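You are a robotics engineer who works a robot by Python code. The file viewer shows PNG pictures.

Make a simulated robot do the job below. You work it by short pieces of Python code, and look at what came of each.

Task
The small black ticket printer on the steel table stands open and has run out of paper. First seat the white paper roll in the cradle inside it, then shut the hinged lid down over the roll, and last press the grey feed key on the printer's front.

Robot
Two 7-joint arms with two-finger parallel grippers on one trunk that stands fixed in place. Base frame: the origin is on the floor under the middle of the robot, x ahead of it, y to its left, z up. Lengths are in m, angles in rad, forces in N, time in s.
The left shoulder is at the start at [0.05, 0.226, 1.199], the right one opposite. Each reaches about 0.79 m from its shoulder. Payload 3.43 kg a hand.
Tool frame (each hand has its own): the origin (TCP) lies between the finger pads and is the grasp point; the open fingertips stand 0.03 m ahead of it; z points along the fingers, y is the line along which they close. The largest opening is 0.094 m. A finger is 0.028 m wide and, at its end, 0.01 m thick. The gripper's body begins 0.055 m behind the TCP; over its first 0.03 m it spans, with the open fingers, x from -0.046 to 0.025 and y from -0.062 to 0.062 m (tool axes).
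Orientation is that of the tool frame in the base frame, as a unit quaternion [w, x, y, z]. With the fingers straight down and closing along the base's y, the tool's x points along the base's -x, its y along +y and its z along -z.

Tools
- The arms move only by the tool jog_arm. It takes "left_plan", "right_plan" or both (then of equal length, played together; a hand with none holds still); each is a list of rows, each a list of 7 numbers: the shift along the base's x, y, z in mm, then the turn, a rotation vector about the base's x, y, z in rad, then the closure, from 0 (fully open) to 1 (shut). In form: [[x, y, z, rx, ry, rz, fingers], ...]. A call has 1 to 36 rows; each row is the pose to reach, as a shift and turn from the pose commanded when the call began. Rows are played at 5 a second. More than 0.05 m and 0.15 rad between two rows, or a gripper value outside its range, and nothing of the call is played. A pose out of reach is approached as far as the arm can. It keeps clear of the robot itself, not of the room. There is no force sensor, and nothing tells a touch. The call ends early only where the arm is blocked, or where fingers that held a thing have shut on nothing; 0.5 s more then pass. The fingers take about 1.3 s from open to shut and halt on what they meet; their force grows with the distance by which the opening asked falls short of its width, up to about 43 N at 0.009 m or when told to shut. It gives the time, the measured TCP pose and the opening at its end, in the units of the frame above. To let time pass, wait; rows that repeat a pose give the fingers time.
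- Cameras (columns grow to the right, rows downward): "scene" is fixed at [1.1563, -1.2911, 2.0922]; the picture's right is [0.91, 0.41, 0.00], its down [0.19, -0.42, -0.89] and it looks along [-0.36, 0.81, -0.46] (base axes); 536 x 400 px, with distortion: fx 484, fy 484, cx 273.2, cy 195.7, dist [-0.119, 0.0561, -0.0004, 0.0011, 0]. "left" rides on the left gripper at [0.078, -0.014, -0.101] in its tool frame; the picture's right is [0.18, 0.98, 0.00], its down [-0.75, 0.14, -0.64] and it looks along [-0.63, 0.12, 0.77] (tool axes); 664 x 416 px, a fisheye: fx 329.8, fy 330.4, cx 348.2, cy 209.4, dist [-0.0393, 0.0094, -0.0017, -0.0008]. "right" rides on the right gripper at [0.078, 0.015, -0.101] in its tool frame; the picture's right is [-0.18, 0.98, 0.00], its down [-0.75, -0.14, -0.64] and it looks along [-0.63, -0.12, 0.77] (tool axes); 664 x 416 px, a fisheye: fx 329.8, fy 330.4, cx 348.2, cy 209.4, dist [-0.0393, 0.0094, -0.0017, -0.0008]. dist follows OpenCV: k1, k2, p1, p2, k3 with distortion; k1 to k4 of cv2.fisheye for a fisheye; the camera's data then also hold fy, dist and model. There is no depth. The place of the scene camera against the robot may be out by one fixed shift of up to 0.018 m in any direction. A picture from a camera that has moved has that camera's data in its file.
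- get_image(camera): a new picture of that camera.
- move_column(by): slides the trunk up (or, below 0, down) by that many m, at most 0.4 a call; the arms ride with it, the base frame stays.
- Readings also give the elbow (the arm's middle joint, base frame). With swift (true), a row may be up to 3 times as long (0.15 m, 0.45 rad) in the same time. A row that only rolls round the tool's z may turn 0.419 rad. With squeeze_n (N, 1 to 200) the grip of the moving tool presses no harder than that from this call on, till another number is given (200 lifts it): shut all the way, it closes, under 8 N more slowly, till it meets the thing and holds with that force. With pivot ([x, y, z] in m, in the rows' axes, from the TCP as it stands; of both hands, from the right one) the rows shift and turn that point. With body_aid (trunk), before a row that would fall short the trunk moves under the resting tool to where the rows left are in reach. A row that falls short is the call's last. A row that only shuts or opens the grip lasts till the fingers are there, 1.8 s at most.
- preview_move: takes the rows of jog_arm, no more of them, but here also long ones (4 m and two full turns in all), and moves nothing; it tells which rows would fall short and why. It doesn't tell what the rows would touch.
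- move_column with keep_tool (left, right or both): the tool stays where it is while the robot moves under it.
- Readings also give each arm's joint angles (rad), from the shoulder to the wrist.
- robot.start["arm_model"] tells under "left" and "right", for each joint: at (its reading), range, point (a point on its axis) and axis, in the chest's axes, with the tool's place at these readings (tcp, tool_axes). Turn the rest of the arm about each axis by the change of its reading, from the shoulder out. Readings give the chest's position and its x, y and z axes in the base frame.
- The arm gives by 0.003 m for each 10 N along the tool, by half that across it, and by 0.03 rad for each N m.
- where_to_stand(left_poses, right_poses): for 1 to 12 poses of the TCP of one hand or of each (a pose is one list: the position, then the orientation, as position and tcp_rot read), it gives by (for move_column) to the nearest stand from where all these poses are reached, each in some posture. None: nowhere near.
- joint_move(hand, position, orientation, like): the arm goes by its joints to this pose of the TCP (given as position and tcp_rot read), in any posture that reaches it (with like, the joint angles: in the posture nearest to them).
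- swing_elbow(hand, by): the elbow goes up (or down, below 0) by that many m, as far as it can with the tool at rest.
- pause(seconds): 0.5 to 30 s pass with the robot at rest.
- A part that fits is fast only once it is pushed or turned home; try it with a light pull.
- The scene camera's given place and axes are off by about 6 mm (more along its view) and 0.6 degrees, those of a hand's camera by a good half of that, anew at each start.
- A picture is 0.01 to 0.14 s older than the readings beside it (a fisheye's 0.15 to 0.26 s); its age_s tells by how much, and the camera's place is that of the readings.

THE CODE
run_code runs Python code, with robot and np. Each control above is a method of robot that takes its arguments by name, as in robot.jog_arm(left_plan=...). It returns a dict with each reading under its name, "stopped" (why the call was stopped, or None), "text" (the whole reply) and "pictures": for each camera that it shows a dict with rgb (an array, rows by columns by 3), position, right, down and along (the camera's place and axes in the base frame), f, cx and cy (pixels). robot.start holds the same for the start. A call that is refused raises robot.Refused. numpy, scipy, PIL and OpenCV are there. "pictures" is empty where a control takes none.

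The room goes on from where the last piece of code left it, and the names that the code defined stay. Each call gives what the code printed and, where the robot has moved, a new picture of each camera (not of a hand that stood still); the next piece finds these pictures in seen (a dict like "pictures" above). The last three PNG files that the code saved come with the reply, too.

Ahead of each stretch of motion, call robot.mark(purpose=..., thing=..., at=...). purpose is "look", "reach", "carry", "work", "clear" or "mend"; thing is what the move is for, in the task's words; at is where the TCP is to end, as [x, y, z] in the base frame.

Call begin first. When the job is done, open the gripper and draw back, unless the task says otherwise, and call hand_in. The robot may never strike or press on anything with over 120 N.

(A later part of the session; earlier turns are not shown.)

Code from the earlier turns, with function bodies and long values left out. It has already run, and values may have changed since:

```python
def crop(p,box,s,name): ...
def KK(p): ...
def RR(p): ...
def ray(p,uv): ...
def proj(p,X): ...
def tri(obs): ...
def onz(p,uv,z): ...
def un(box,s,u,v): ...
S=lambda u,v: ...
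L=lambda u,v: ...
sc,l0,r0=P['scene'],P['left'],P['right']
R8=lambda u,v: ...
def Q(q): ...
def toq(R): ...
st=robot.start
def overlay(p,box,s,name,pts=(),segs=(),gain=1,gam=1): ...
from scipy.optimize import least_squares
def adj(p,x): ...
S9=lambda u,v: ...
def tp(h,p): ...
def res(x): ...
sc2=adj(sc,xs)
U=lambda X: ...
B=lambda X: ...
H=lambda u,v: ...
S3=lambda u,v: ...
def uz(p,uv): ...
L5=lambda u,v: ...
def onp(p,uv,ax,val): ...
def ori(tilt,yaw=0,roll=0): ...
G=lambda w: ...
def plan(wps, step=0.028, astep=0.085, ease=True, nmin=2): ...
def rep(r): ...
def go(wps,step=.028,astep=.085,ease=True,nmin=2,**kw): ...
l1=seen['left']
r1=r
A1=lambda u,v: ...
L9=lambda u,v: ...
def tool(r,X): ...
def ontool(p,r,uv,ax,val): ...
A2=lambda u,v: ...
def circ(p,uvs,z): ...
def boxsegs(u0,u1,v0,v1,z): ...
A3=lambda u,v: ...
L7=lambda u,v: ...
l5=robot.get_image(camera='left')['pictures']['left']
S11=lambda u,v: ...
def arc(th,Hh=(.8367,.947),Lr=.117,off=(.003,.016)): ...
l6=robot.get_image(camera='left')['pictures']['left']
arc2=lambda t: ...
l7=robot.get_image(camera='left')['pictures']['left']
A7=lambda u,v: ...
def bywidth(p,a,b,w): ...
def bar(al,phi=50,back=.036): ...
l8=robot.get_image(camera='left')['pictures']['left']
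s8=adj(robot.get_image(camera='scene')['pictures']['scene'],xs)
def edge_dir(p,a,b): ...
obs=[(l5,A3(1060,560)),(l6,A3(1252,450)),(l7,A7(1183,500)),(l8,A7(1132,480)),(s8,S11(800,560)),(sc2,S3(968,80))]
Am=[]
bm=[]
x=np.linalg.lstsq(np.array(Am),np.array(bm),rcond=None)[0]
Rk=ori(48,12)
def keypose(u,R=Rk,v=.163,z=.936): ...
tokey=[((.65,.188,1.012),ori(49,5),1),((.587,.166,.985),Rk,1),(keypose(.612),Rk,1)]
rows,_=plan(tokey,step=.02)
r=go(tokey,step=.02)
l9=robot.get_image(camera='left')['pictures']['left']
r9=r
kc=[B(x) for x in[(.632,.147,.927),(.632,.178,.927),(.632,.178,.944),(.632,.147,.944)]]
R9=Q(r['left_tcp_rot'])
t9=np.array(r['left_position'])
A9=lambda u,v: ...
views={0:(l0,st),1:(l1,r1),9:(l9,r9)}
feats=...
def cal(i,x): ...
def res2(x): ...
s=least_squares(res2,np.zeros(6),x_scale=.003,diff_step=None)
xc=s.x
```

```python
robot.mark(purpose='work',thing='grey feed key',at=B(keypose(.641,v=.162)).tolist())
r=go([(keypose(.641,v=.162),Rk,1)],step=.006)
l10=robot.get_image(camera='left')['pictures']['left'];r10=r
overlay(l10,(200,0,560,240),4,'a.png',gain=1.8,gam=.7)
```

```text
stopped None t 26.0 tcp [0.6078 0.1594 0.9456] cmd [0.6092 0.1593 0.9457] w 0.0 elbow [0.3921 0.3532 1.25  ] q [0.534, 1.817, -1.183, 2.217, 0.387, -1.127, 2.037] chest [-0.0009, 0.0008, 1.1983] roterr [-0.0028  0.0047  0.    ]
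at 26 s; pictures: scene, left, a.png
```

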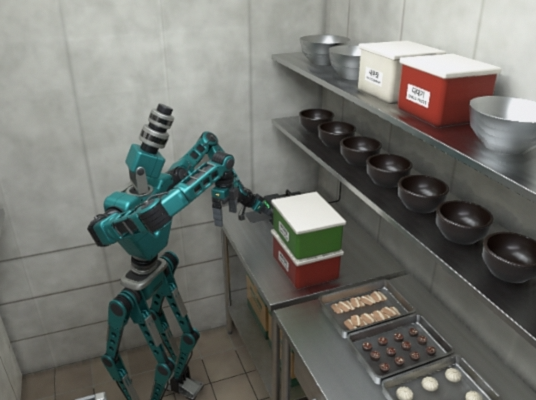

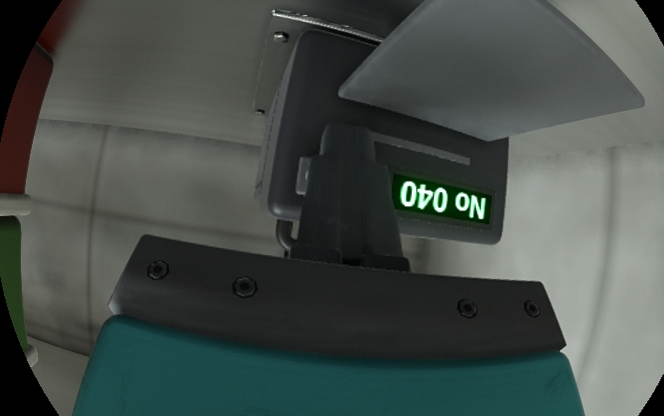

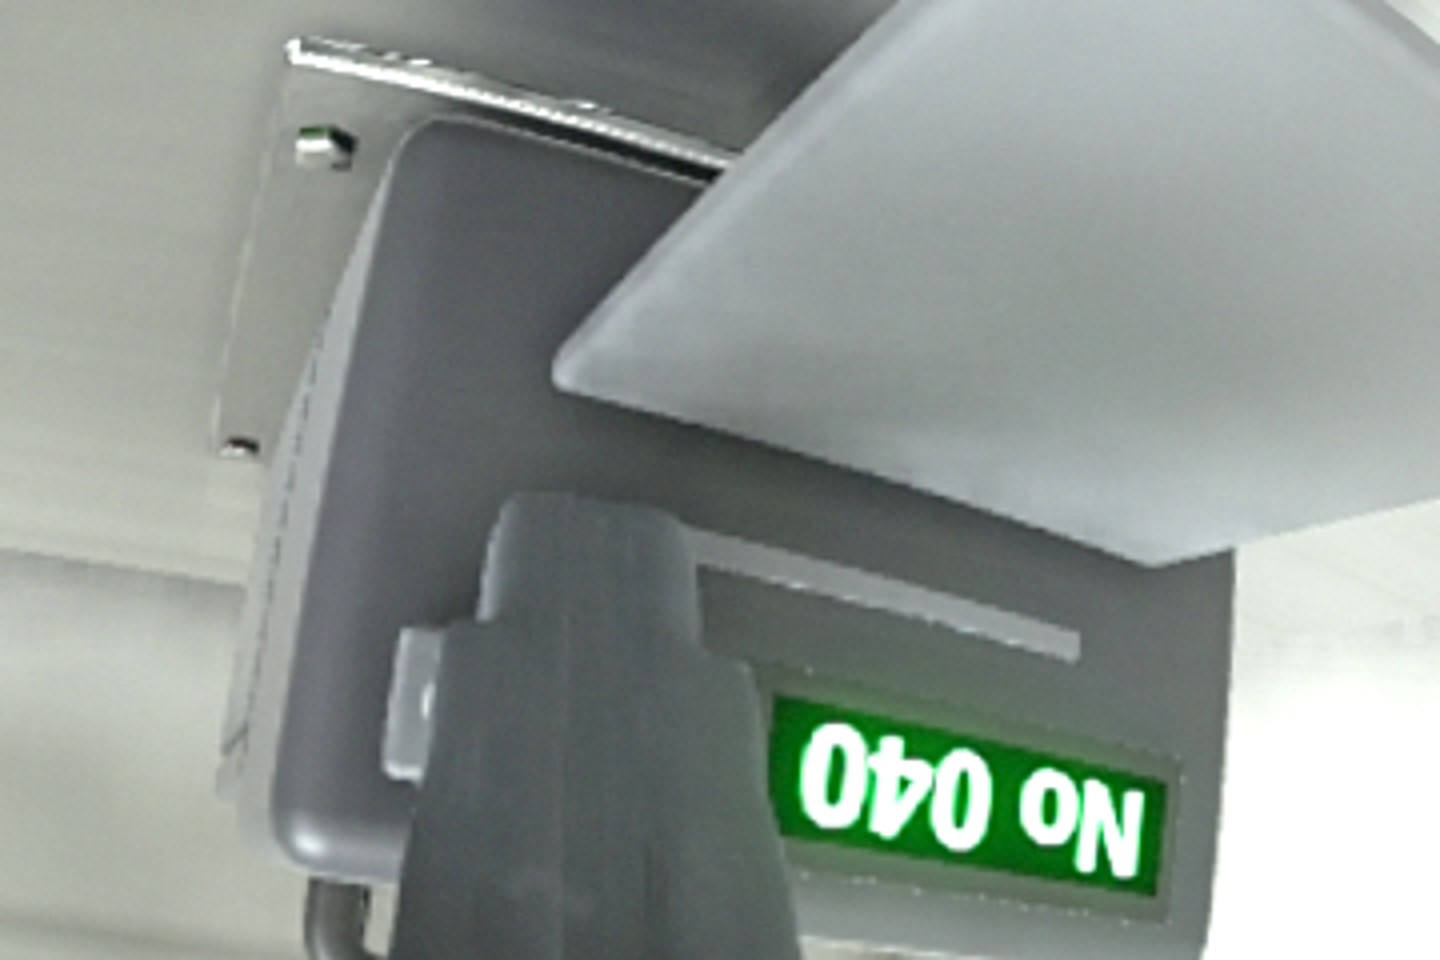

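```python
l11=robot.get_image(camera='left')['pictures']['left']
views[10]=(l10,r10)
for i,pp in [(9,[(493,430),(1045,579),(1053,768),(1043,877),(362,633),(343,765),(381,703)]),(10,[(551,385),(1157,568),(1168,783),(1155,898),(401,627),(383,773),(422,700)])]:
    print(i,np.array([onp(cal(i,xc),A9(*a),0,.6415) for a in pp]))
overlay(l9,(255,130,335,230),9,'a.png',gain=2,gam=.7)
overlay(l11,(260,130,340,230),9,'b.png',gain=2,gam=.7)
overlay(l11,(200,0,560,240),3,'c.png',gain=1.8,gam=.7)
```

```text
9 [[0.6415 0.1578 0.8939]
 [0.6415 0.2561 0.8947]
 [0.6415 0.2607 0.927 ]
 [0.6415 0.2608 0.9456]
 [0.6415 0.1438 0.9267]
 [0.6415 0.1439 0.9449]
 [0.6415 0.1479 0.9358]]
10 [[0.6415 0.1581 0.8977]
 [0.6415 0.2558 0.8984]
 [0.6415 0.2604 0.9312]
 [0.6415 0.2598 0.9487]
 [0.6415 0.1446 0.931 ]
 [0.6415 0.1449 0.9478]
 [0.6415 0.1482 0.9389]]
at 26 s; pictures: a.png, b.png, c.png
```

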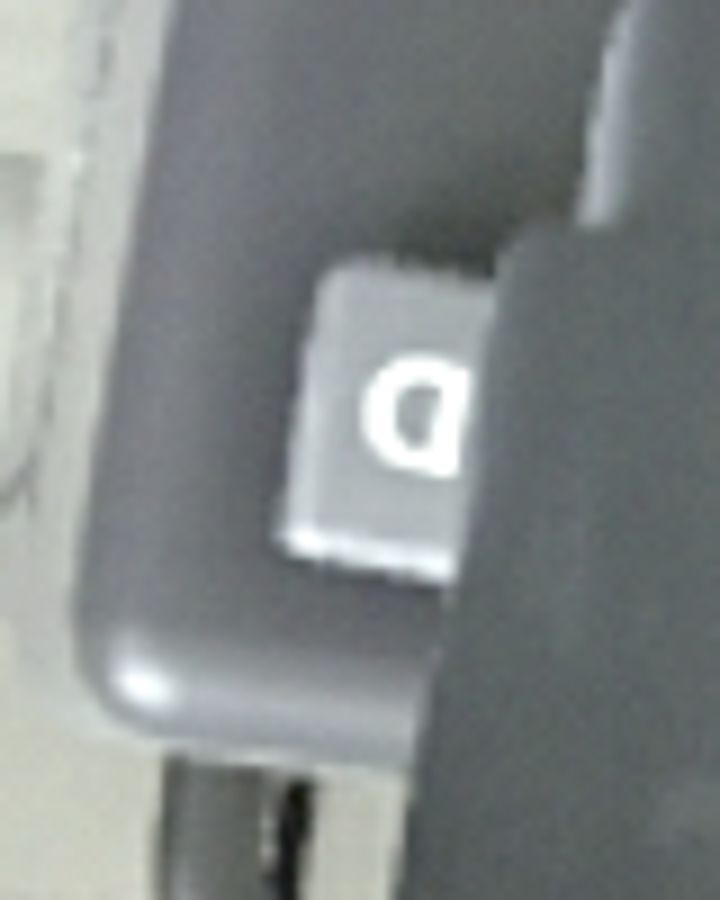

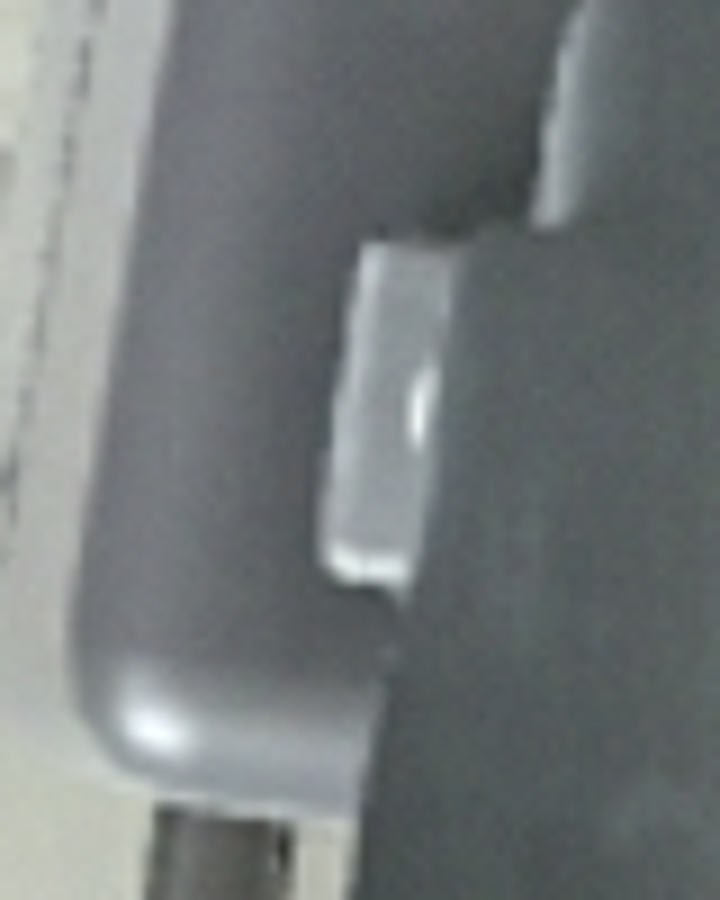

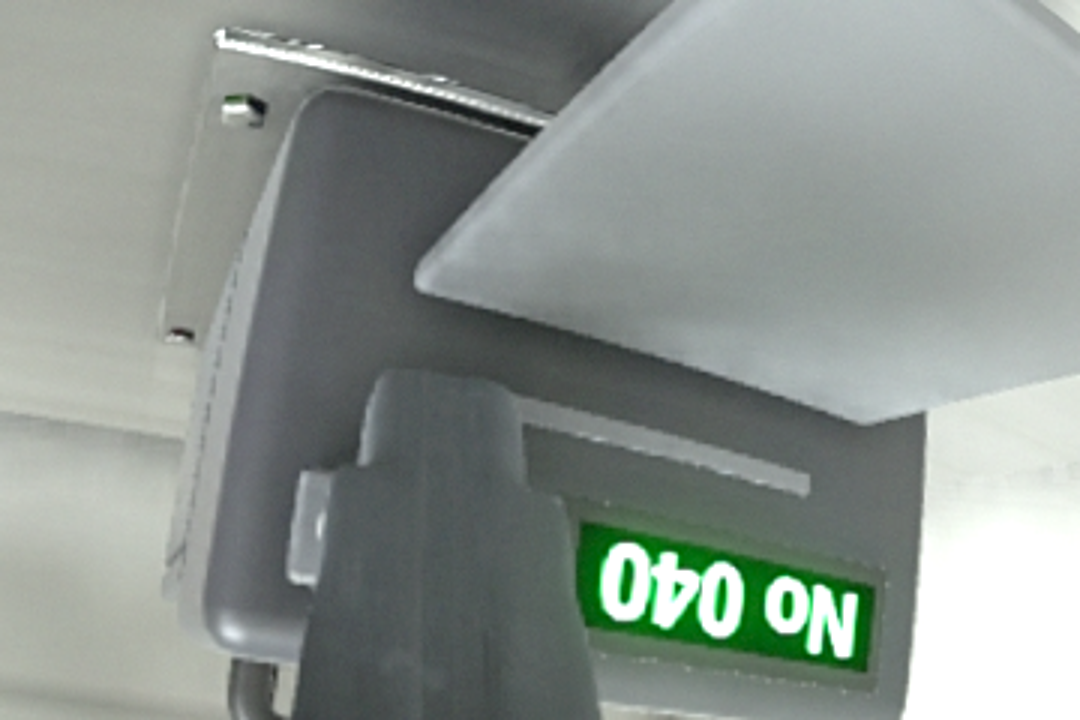

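```python
robot.mark(purpose='clear',thing='grey feed key',at=B(keypose(.60,v=.16,z=.945)).tolist())
r=go([(keypose(.625,v=.162),Rk,1),(keypose(.60,v=.16,z=.945),Rk,1)],step=.012)
l12=robot.get_image(camera='left')['pictures']['left'];r12=r
overlay(l12,(200,0,560,240),4,'a.png',gain=1.8,gam=.7)
```

```text
stopped None t 27.2 tcp [0.568  0.1579 0.9551] cmd [0.5682 0.1573 0.9547] w 0.0 elbow [0.382  0.356  1.2651] q [0.527, 1.874, -1.218, 2.368, 0.337, -1.203, 2.124] chest [-0.0003, 0.0007, 1.1979] roterr [-0.0007 -0.0014 -0.0026]
at 27 s; pictures: scene, left, a.png
```

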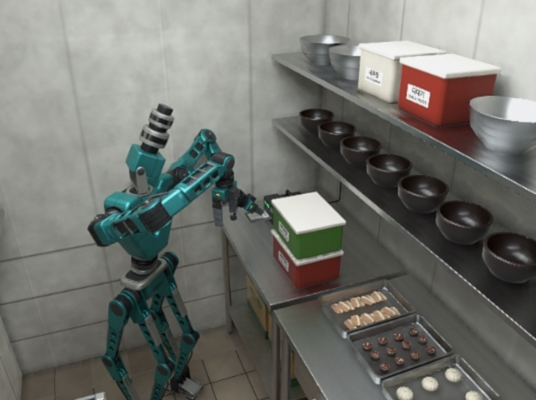

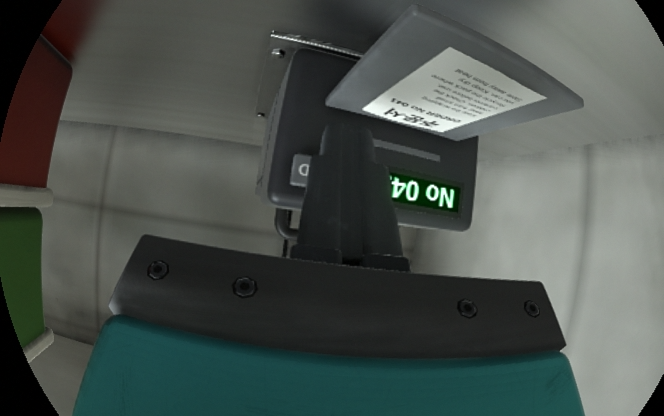

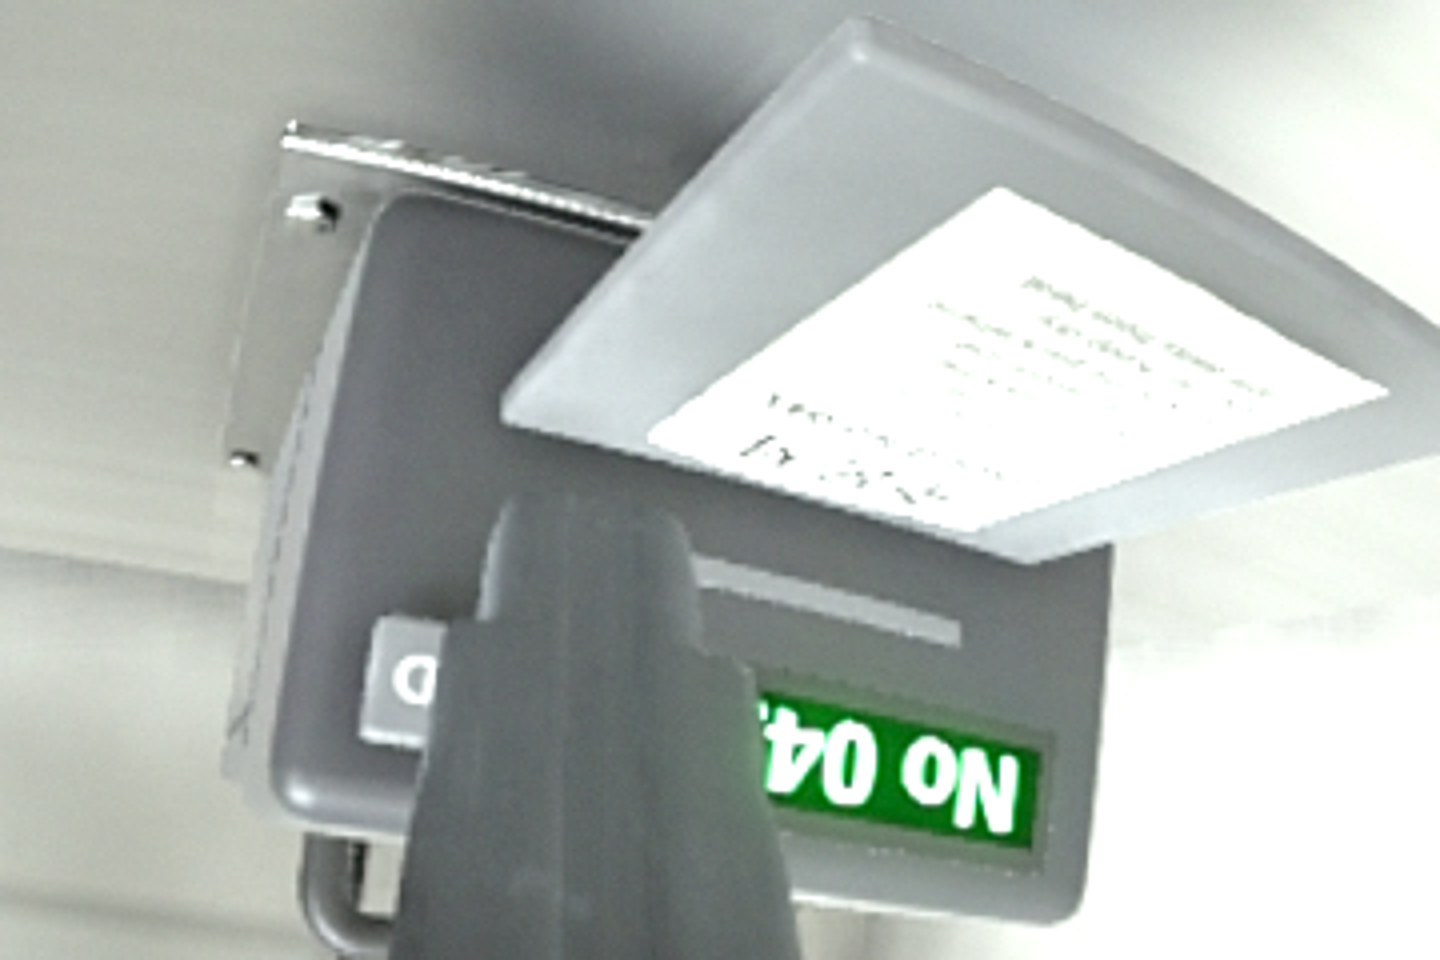

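```python
robot.mark(purpose='clear',thing='ticket printer',at=B([.54,.14,1.08]).tolist())
r=go([((.54,.14,1.08),ori(25,12),0)],step=.018,squeeze_n=200)
l13=robot.get_image(camera='left')['pictures']['left']
s13=robot.get_image(camera='scene')['pictures']['scene']
overlay(l13,(200,0,560,270),4,'a.png',gain=1.5,gam=.7)
crop(s13,(200,130,380,310),5,'b.png')
```

```text
stopped None t 29.2 tcp [0.5408 0.139  1.0795] cmd [0.54 0.14 1.08] w 0.0938 elbow [0.3231 0.3712 1.329 ] q [0.681, 2.14, -0.742, 2.327, 1.463, -1.218, 1.468] chest [-0.0003, 0.0007, 1.1979] roterr [-0.0056  0.0041  0.0021]
at 29 s; pictures: scene, left, a.png, b.png
```

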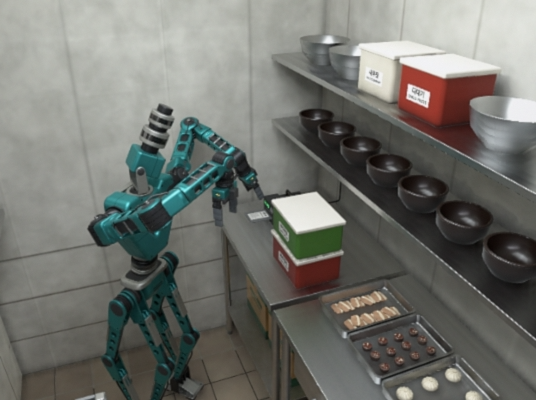

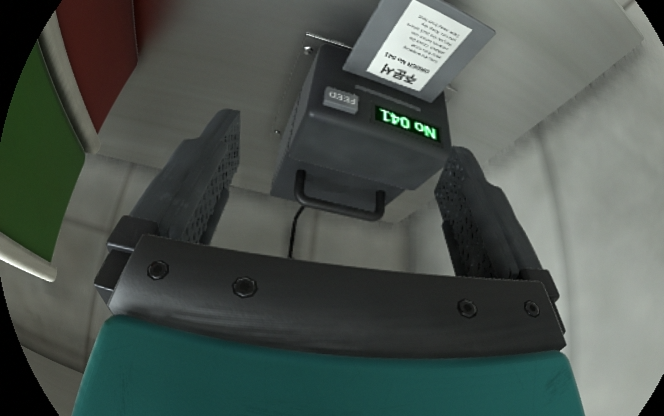

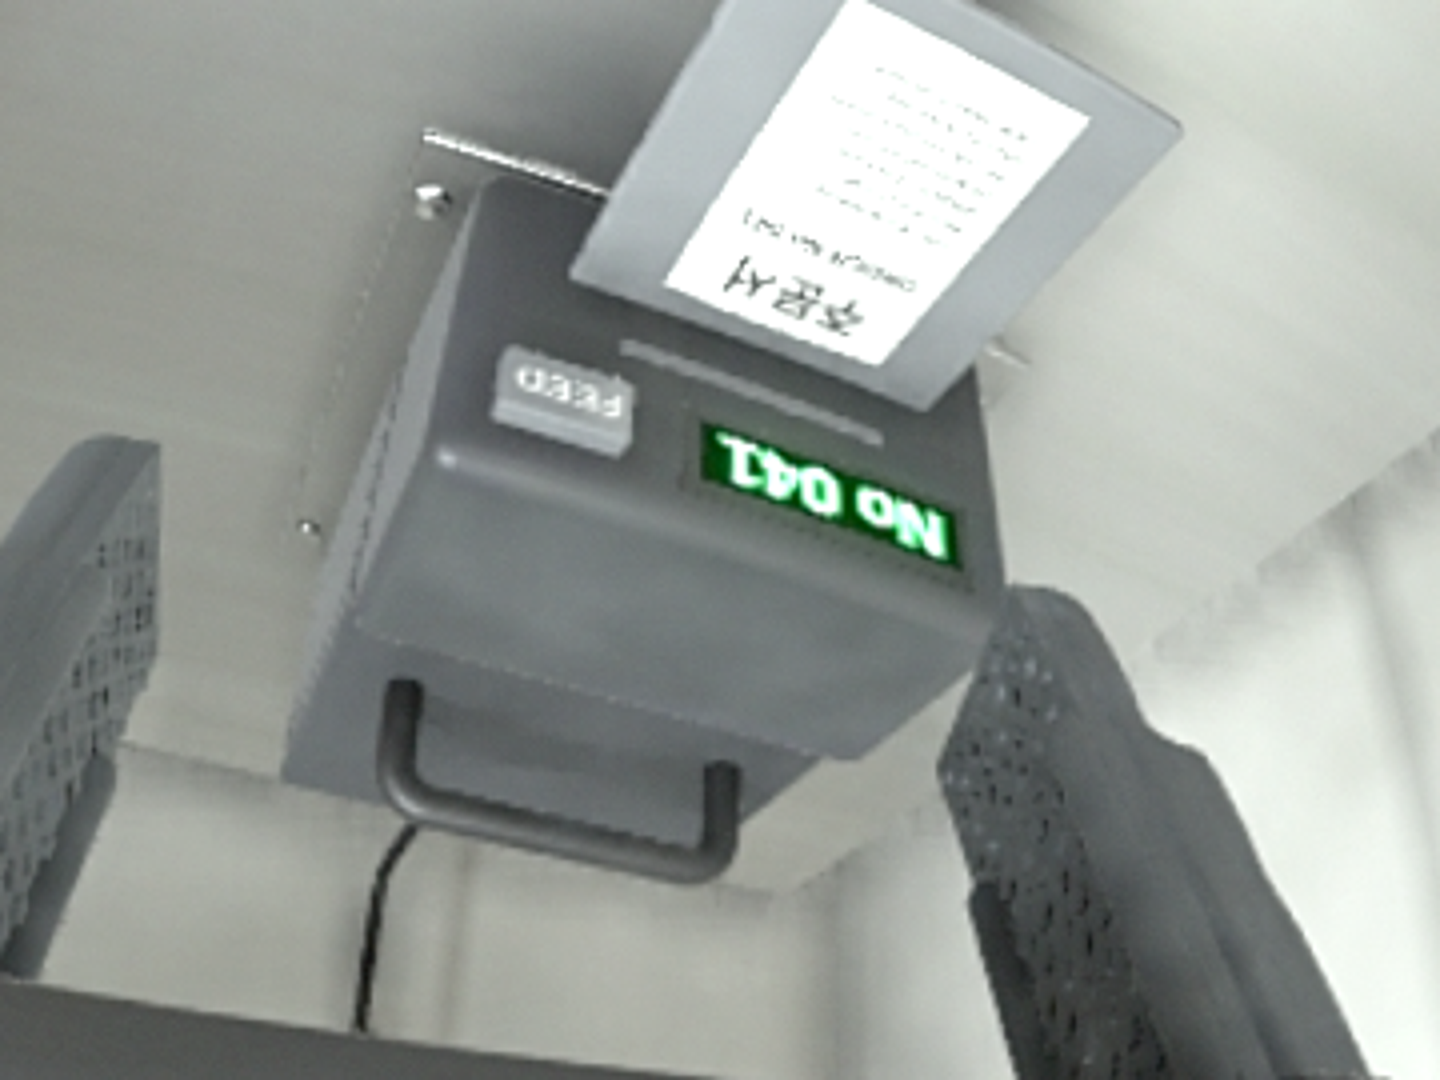

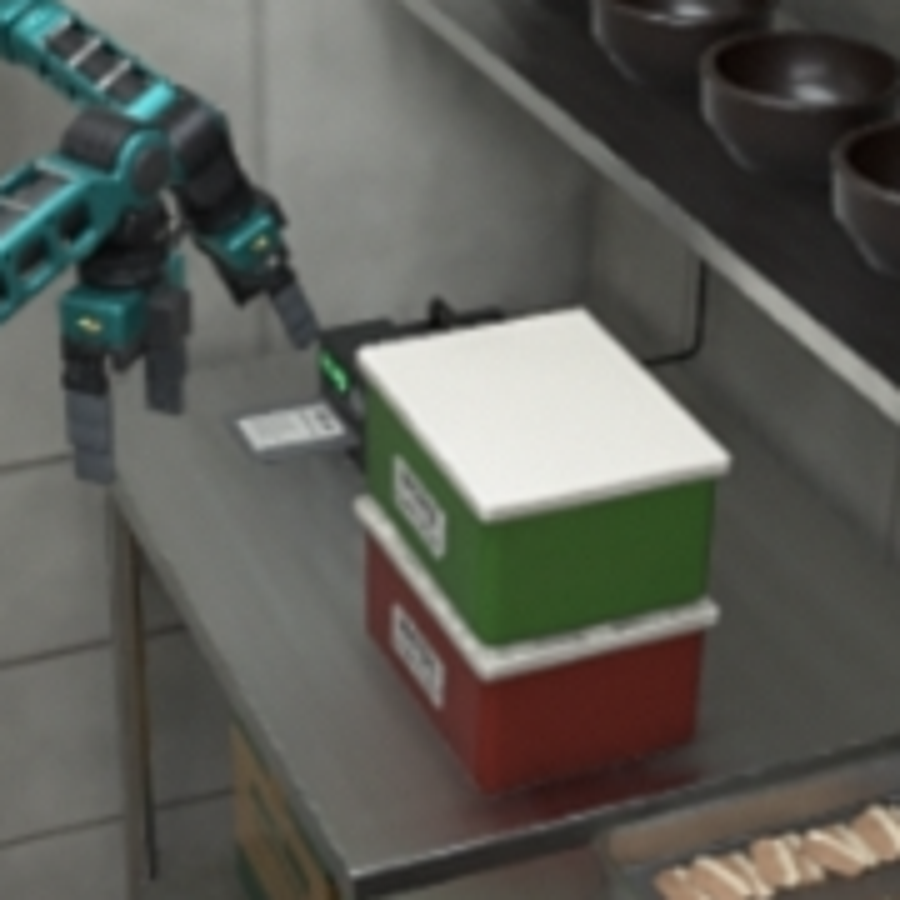

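Request:
hand_in()

```text
Handed in.
```

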